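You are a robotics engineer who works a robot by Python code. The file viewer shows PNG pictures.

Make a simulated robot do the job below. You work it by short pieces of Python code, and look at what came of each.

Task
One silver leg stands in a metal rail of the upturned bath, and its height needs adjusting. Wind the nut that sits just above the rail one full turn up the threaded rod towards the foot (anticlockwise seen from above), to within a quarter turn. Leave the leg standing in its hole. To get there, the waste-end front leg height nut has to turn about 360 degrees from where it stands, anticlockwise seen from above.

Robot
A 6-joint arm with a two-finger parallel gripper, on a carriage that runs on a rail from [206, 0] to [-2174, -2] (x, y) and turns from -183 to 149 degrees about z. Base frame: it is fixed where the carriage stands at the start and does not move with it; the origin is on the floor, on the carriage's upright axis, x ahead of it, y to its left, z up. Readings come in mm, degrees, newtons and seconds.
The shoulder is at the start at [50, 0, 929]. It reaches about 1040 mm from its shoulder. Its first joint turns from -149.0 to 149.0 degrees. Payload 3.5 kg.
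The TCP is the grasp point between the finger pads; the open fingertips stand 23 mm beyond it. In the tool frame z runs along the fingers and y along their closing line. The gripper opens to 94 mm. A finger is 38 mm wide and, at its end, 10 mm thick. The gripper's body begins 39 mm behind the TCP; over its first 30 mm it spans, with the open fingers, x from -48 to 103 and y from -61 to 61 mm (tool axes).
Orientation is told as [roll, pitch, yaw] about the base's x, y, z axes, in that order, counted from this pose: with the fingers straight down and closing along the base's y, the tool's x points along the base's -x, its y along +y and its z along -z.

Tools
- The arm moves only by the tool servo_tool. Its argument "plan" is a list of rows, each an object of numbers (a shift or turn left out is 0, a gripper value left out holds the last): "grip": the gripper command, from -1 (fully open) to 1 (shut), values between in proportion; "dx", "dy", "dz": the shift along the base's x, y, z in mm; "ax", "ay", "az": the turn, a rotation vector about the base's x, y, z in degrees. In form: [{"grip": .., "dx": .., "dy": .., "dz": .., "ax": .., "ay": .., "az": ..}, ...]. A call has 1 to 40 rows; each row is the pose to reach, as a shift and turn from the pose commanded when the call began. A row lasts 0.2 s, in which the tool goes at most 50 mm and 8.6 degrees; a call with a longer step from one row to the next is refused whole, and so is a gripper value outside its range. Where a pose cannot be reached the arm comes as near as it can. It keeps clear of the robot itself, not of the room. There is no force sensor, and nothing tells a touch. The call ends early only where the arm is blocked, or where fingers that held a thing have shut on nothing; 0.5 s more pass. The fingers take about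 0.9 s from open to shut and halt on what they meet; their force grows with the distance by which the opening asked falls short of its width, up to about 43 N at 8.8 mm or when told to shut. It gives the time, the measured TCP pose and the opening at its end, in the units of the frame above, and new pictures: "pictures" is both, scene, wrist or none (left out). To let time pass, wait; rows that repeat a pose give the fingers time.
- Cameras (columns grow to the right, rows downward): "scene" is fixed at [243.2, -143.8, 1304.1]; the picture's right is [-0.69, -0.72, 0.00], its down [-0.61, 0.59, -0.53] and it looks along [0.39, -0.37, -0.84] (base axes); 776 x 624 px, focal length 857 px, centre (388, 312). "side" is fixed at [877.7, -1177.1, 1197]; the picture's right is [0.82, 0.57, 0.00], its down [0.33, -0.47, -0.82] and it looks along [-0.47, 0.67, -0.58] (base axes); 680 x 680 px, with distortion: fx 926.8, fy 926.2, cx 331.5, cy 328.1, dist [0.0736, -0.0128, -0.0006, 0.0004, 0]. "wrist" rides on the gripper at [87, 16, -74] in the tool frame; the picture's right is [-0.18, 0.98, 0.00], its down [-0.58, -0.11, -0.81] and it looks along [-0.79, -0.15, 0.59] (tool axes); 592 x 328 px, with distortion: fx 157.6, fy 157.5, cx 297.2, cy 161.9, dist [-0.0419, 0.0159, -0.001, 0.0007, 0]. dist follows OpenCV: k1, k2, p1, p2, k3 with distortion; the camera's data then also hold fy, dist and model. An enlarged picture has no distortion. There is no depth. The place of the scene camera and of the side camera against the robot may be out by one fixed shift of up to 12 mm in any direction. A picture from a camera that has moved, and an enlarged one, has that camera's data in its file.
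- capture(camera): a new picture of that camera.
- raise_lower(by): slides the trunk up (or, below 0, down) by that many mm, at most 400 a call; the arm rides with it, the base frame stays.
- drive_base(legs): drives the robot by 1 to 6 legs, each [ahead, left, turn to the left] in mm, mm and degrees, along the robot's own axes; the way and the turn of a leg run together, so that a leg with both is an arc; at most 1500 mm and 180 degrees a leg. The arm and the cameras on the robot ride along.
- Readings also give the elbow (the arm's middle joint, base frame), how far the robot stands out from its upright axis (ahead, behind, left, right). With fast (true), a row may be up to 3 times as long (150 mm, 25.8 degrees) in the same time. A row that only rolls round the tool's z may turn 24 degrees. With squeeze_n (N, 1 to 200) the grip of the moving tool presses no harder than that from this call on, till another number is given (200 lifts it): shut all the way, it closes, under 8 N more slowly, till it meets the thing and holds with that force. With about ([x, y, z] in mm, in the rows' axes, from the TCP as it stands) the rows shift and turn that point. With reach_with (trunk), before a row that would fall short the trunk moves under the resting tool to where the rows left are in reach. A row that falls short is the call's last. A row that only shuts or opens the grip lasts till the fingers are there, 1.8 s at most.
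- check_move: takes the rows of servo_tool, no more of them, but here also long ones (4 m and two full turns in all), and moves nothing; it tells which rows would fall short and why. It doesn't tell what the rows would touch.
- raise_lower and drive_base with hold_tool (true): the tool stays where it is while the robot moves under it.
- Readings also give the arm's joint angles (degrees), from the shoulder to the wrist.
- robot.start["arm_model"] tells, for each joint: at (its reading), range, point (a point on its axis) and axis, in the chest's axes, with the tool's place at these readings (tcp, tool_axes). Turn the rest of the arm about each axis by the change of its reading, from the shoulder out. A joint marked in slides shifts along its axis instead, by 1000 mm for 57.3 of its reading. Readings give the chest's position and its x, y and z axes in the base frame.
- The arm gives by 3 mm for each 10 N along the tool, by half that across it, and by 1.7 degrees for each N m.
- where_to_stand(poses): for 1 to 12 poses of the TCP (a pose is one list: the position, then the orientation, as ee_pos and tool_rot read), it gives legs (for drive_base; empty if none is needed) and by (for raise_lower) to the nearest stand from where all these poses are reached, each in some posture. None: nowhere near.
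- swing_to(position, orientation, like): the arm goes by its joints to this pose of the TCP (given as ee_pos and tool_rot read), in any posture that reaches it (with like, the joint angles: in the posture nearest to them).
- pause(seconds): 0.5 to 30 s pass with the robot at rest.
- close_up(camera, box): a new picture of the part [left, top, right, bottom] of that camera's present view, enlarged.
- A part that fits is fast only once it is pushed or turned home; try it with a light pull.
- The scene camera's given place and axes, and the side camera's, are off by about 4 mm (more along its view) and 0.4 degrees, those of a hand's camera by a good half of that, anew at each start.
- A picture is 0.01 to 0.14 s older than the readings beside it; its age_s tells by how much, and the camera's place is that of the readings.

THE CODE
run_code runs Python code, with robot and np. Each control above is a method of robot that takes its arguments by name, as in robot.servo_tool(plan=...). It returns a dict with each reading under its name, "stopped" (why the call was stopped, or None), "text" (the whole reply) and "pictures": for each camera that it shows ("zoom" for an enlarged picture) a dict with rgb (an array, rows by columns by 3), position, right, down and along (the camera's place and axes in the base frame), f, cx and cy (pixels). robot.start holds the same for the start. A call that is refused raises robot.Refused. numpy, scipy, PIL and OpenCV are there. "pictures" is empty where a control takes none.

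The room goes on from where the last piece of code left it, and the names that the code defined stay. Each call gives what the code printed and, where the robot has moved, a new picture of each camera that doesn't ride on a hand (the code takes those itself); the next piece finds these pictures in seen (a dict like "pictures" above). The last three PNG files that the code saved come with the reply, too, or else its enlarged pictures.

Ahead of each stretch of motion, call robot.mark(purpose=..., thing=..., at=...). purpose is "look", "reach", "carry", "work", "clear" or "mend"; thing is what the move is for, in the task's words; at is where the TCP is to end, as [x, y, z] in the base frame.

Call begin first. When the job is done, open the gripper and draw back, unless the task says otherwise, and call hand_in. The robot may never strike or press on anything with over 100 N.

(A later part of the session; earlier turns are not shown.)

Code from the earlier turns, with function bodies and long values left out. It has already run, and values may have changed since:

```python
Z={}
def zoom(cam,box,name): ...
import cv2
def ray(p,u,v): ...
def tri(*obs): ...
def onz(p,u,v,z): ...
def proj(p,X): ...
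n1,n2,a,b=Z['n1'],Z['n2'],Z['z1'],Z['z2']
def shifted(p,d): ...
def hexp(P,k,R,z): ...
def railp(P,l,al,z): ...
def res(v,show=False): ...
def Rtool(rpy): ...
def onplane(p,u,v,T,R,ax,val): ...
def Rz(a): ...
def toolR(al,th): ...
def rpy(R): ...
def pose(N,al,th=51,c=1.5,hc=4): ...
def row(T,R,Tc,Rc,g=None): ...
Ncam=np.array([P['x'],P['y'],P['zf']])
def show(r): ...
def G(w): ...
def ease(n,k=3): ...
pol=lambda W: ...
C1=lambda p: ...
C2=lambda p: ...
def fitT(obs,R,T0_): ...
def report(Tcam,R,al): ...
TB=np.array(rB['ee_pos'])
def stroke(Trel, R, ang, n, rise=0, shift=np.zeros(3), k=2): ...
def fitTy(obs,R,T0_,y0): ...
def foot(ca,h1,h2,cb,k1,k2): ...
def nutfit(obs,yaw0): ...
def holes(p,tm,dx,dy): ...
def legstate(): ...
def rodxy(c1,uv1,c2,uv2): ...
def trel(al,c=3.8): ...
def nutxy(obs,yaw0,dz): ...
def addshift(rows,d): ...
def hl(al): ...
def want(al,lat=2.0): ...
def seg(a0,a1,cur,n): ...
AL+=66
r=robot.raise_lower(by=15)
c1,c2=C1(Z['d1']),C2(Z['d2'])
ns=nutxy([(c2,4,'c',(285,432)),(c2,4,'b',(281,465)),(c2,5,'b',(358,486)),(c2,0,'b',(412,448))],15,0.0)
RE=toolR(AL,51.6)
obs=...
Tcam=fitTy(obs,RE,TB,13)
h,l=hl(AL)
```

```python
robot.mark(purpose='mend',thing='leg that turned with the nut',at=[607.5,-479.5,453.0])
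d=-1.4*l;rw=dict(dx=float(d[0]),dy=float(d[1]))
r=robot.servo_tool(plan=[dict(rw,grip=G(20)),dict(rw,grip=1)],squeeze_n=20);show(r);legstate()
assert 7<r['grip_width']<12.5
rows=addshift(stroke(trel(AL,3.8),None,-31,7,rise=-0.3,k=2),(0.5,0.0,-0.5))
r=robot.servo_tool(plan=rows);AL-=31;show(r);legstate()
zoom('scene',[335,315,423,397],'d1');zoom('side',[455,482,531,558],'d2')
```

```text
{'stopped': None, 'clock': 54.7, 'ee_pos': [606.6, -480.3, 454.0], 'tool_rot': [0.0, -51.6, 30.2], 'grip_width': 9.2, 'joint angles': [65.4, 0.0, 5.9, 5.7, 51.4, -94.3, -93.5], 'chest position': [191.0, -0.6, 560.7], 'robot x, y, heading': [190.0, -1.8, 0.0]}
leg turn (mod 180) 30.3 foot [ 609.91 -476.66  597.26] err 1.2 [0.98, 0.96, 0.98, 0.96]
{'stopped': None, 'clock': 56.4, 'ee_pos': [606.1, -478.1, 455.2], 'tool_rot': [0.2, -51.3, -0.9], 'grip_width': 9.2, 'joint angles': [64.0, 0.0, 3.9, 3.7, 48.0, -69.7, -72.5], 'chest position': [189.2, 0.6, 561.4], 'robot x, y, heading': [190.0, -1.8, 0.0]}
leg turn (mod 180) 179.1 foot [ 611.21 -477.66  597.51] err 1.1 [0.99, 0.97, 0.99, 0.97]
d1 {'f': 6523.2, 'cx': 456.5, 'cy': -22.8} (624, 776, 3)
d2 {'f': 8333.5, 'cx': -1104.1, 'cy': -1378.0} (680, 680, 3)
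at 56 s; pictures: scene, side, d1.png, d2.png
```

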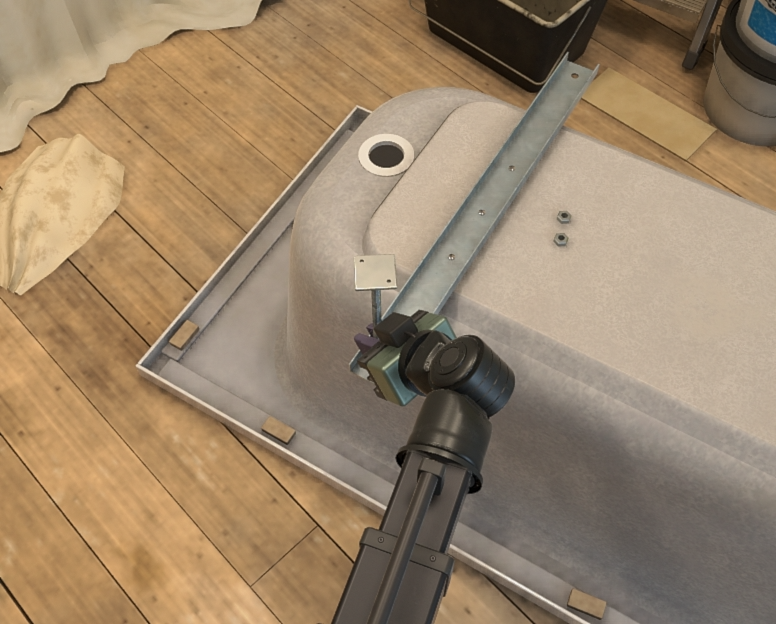

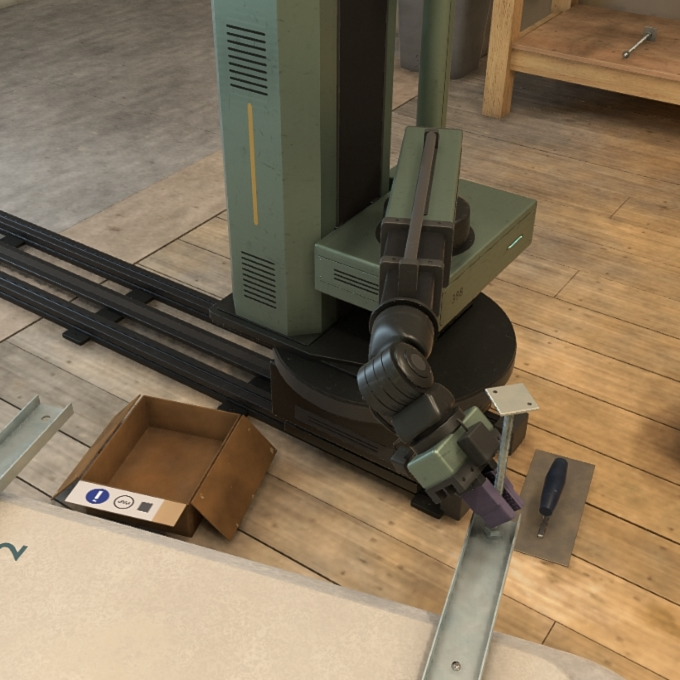

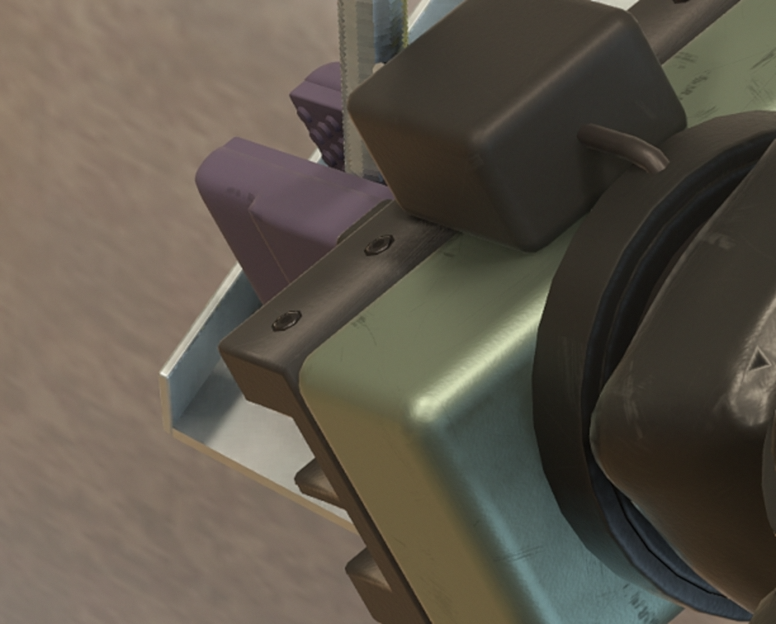

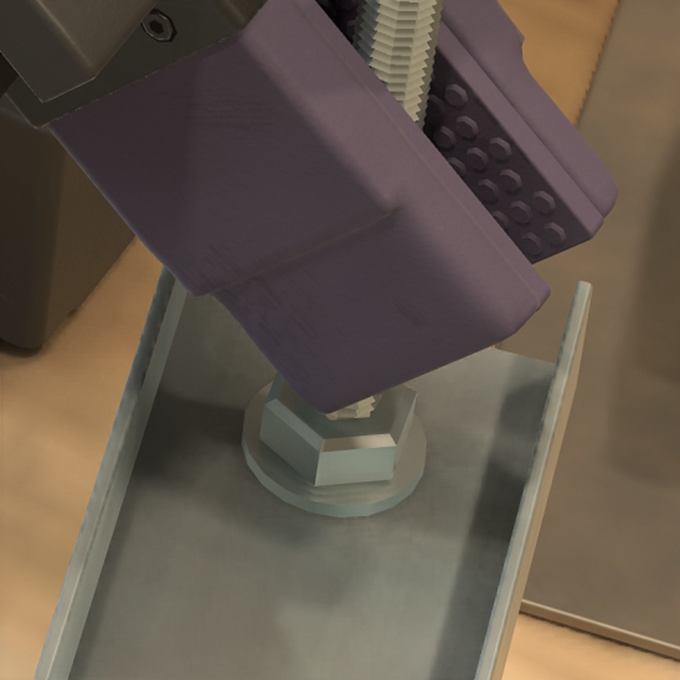

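```python
h,l=hl(AL);T=np.array(r['ee_pos']);D=-120*h+np.array([0,25,0])
robot.mark(purpose='clear',thing='leg',at=[float(x) for x in T+D])
rows=[dict(grip=G(30))]
for u in ease(6,2):
    d=-120*h*u+np.array([0,25,0])*u**3
    rows.append(dict(dx=float(d[0]),dy=float(d[1]),grip=-1))
r=robot.servo_tool(plan=rows,squeeze_n=200);show(r);legstate()
zoom('scene',[343,340,409,393],'n1b');zoom('side',[463,500,527,564],'n2b');zoom('wrist',[260,65,370,165],'e2')
```

```text
{'stopped': None, 'clock': 58.6, 'ee_pos': [486.5, -452.2, 453.7], 'tool_rot': [0.1, -51.3, -0.8], 'grip_width': 93.7, 'joint angles': [76.2, 0.0, 2.0, 1.7, 50.5, -78.7, -80.8], 'chest position': [189.5, -0.2, 562.1], 'robot x, y, heading': [190.0, -1.8, 0.0]}
leg turn (mod 180) 179.1 foot [ 610.23 -477.53  597.34] err 1.2 [0.99, 0.96, 0.99, 0.96]
n1b {'f': 10078.7, 'cx': 529.1, 'cy': -328.8} (624, 776, 3)
n2b {'f': 9904.9, 'cx': -1397.2, 'cy': -1828.7} (680, 680, 3)
e2 {'f': 507.9, 'cx': 237.6, 'cy': 317.9} (328, 592, 3)
at 59 s; pictures: scene, side, n1b.png, n2b.png, e2.png
```

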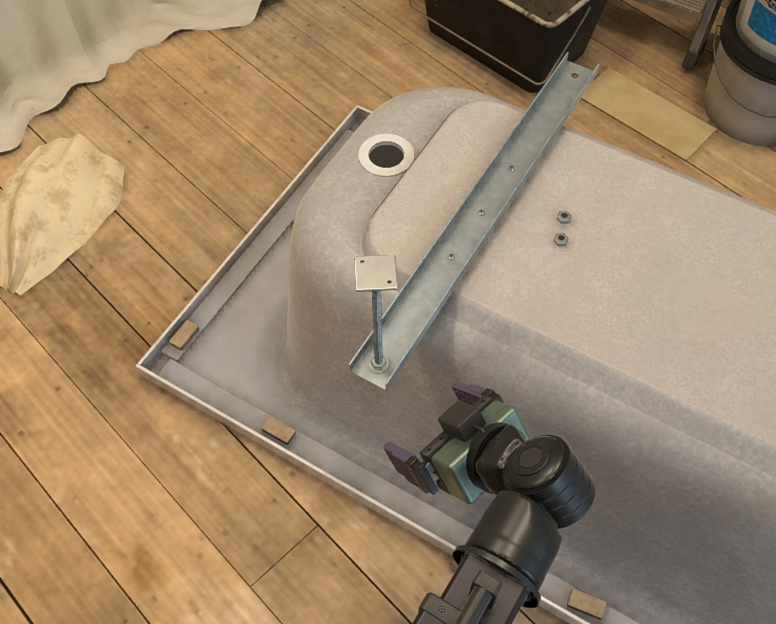

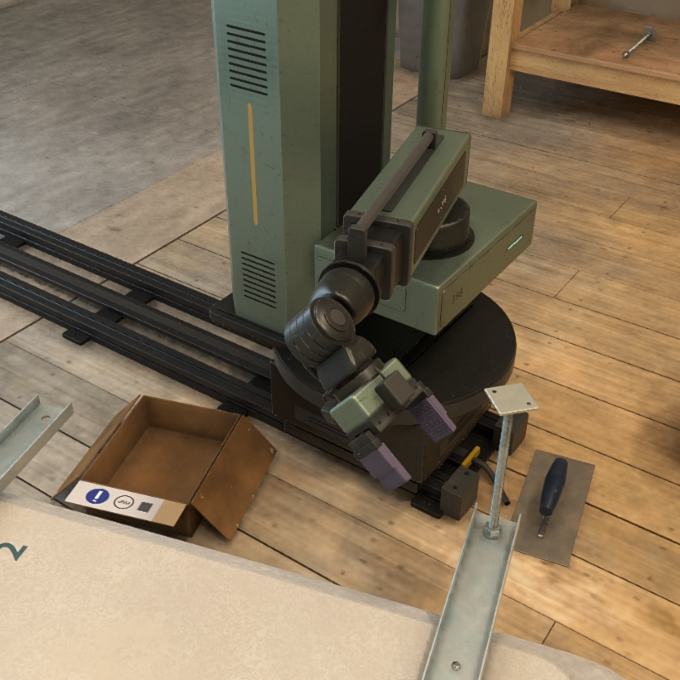

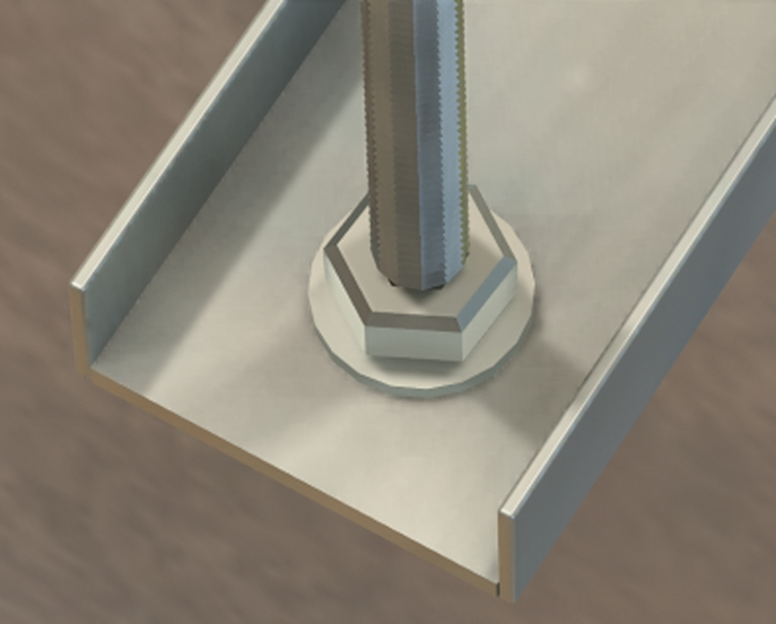

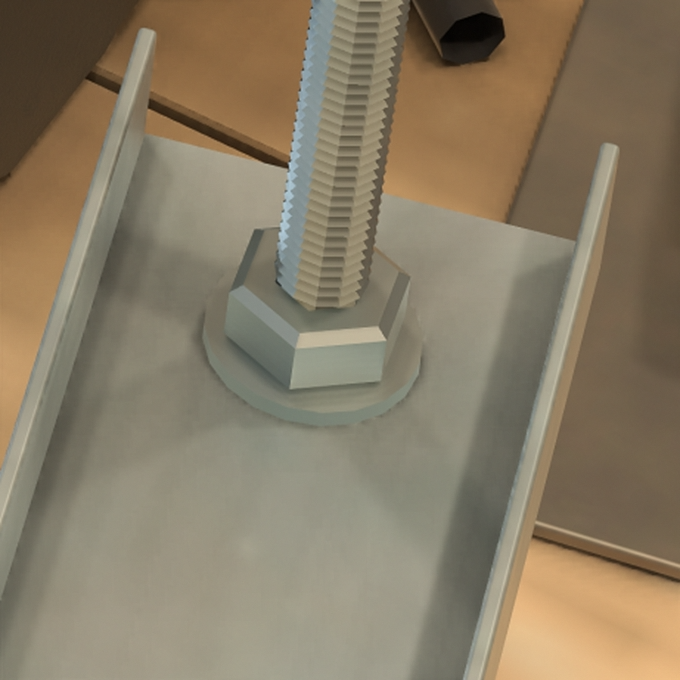

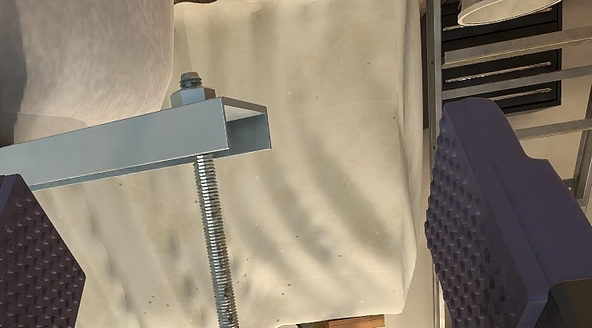

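```python
c2=C2(Z['n2b']);c1=C1(Z['n1b'])
nutxy([(c2,5,'c',(295,349)),(c2,5,'b',(290,389)),(c2,0,'c',(385,341)),(c2,0,'b',(381,381)),(c2,4,'c',(229,293)),(c2,1,'c',(410,277)),(c1,2,'c',(366,327)),(c1,3,'c',(461,332)),(c1,4,'c',(517,263)),(c1,1,'c',(324,252))],-16,0)
pa=robot.close_up(camera='scene',box=[320,240,440,400])['pictures']['zoom'];pb=robot.close_up(camera='side',box=[430,370,590,570])['pictures']['zoom']
def track(p0,p1,uv,w=14):
    g=[cv2.resize(cv2.cvtColor(p['rgb'],cv2.COLOR_RGB2GRAY),None,fx=8,fy=8,interpolation=cv2.INTER_CUBIC) for p in(p0,p1)]
    u,v=uv[0]*8,uv[1]*8;W=w*8;M=80
    m=cv2.matchTemplate(g[1][v-W-M:v+W+M,u-W-M:u+W+M],g[0][v-W:v+W,u-W:u+W],cv2.TM_CCOEFF_NORMED);x,y=cv2.minMaxLoc(m)[3]
    return uv[0]+(x-M)/8,uv[1]+(y-M)/8
for u1,u2 in [((315,80),(407,111)),((423,158),(291,72))]:
    X0=tri((C1(a),*u1),(C2(b),*u2))[0];X1=tri((C1(a),*track(a,pa,u1)),(C2(b),*track(b,pb,u2,10)))[0];print('foot moved',X1-X0)
# thread pitch along the rod's near face
c=C2(Z['n2b']);g=cv2.cvtColor(c['rgb'],cv2.COLOR_RGB2GRAY).astype(float)
from scipy.ndimage import map_coordinates
zs=np.arange(14,48,0.05);uv=proj(c,[Ncam+[-0.7+4.5*0.5,-4.5*0.86,z] for z in zs]);sig=map_coordinates(g,[uv[:,1],uv[:,0]],order=1);sig-=np.polyval(np.polyfit(zs,sig,3),zs)
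per=np.arange(0.8,3,0.005);print('pitch',per[np.argmax([abs(np.sum(sig*np.exp(2j*np.pi*zs/p))) for p in per])])
```

```text
nut shift [-0.79 -0.18] yaw -18.2 rms 0.9
foot moved [-0.77 -0.54 -1.29]
foot moved [-0.81  0.13 -1.28]
pitch 1.5050000000000008
at 59 s; pictures: 206_zoom.png, 207_zoom.png
```

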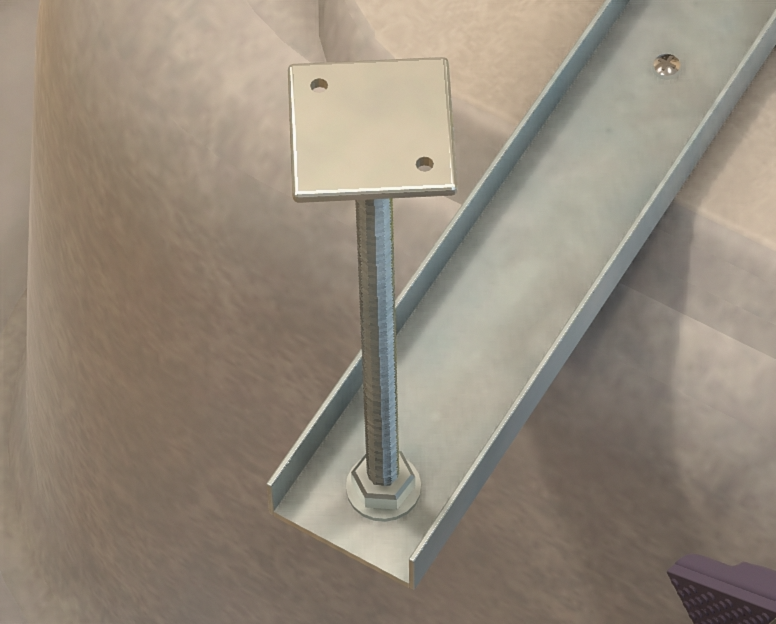

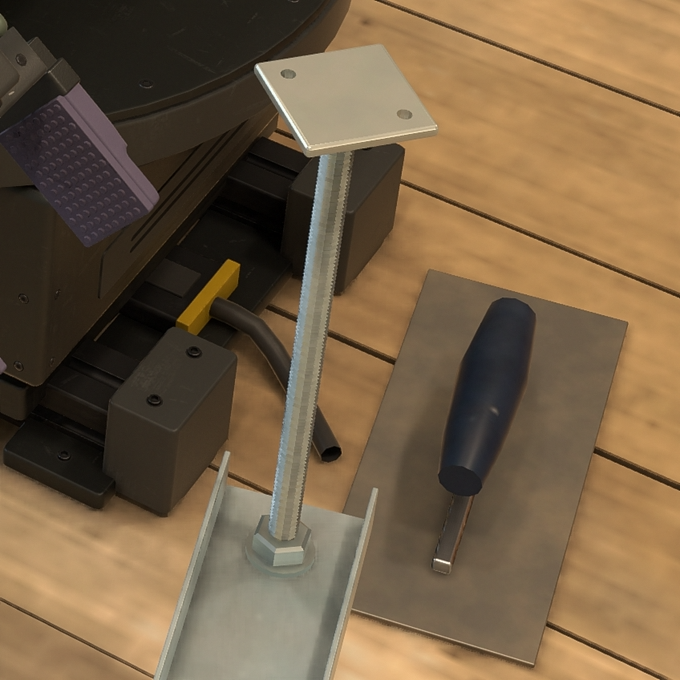

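Request:
hand_in()

```text
Handed in.
```

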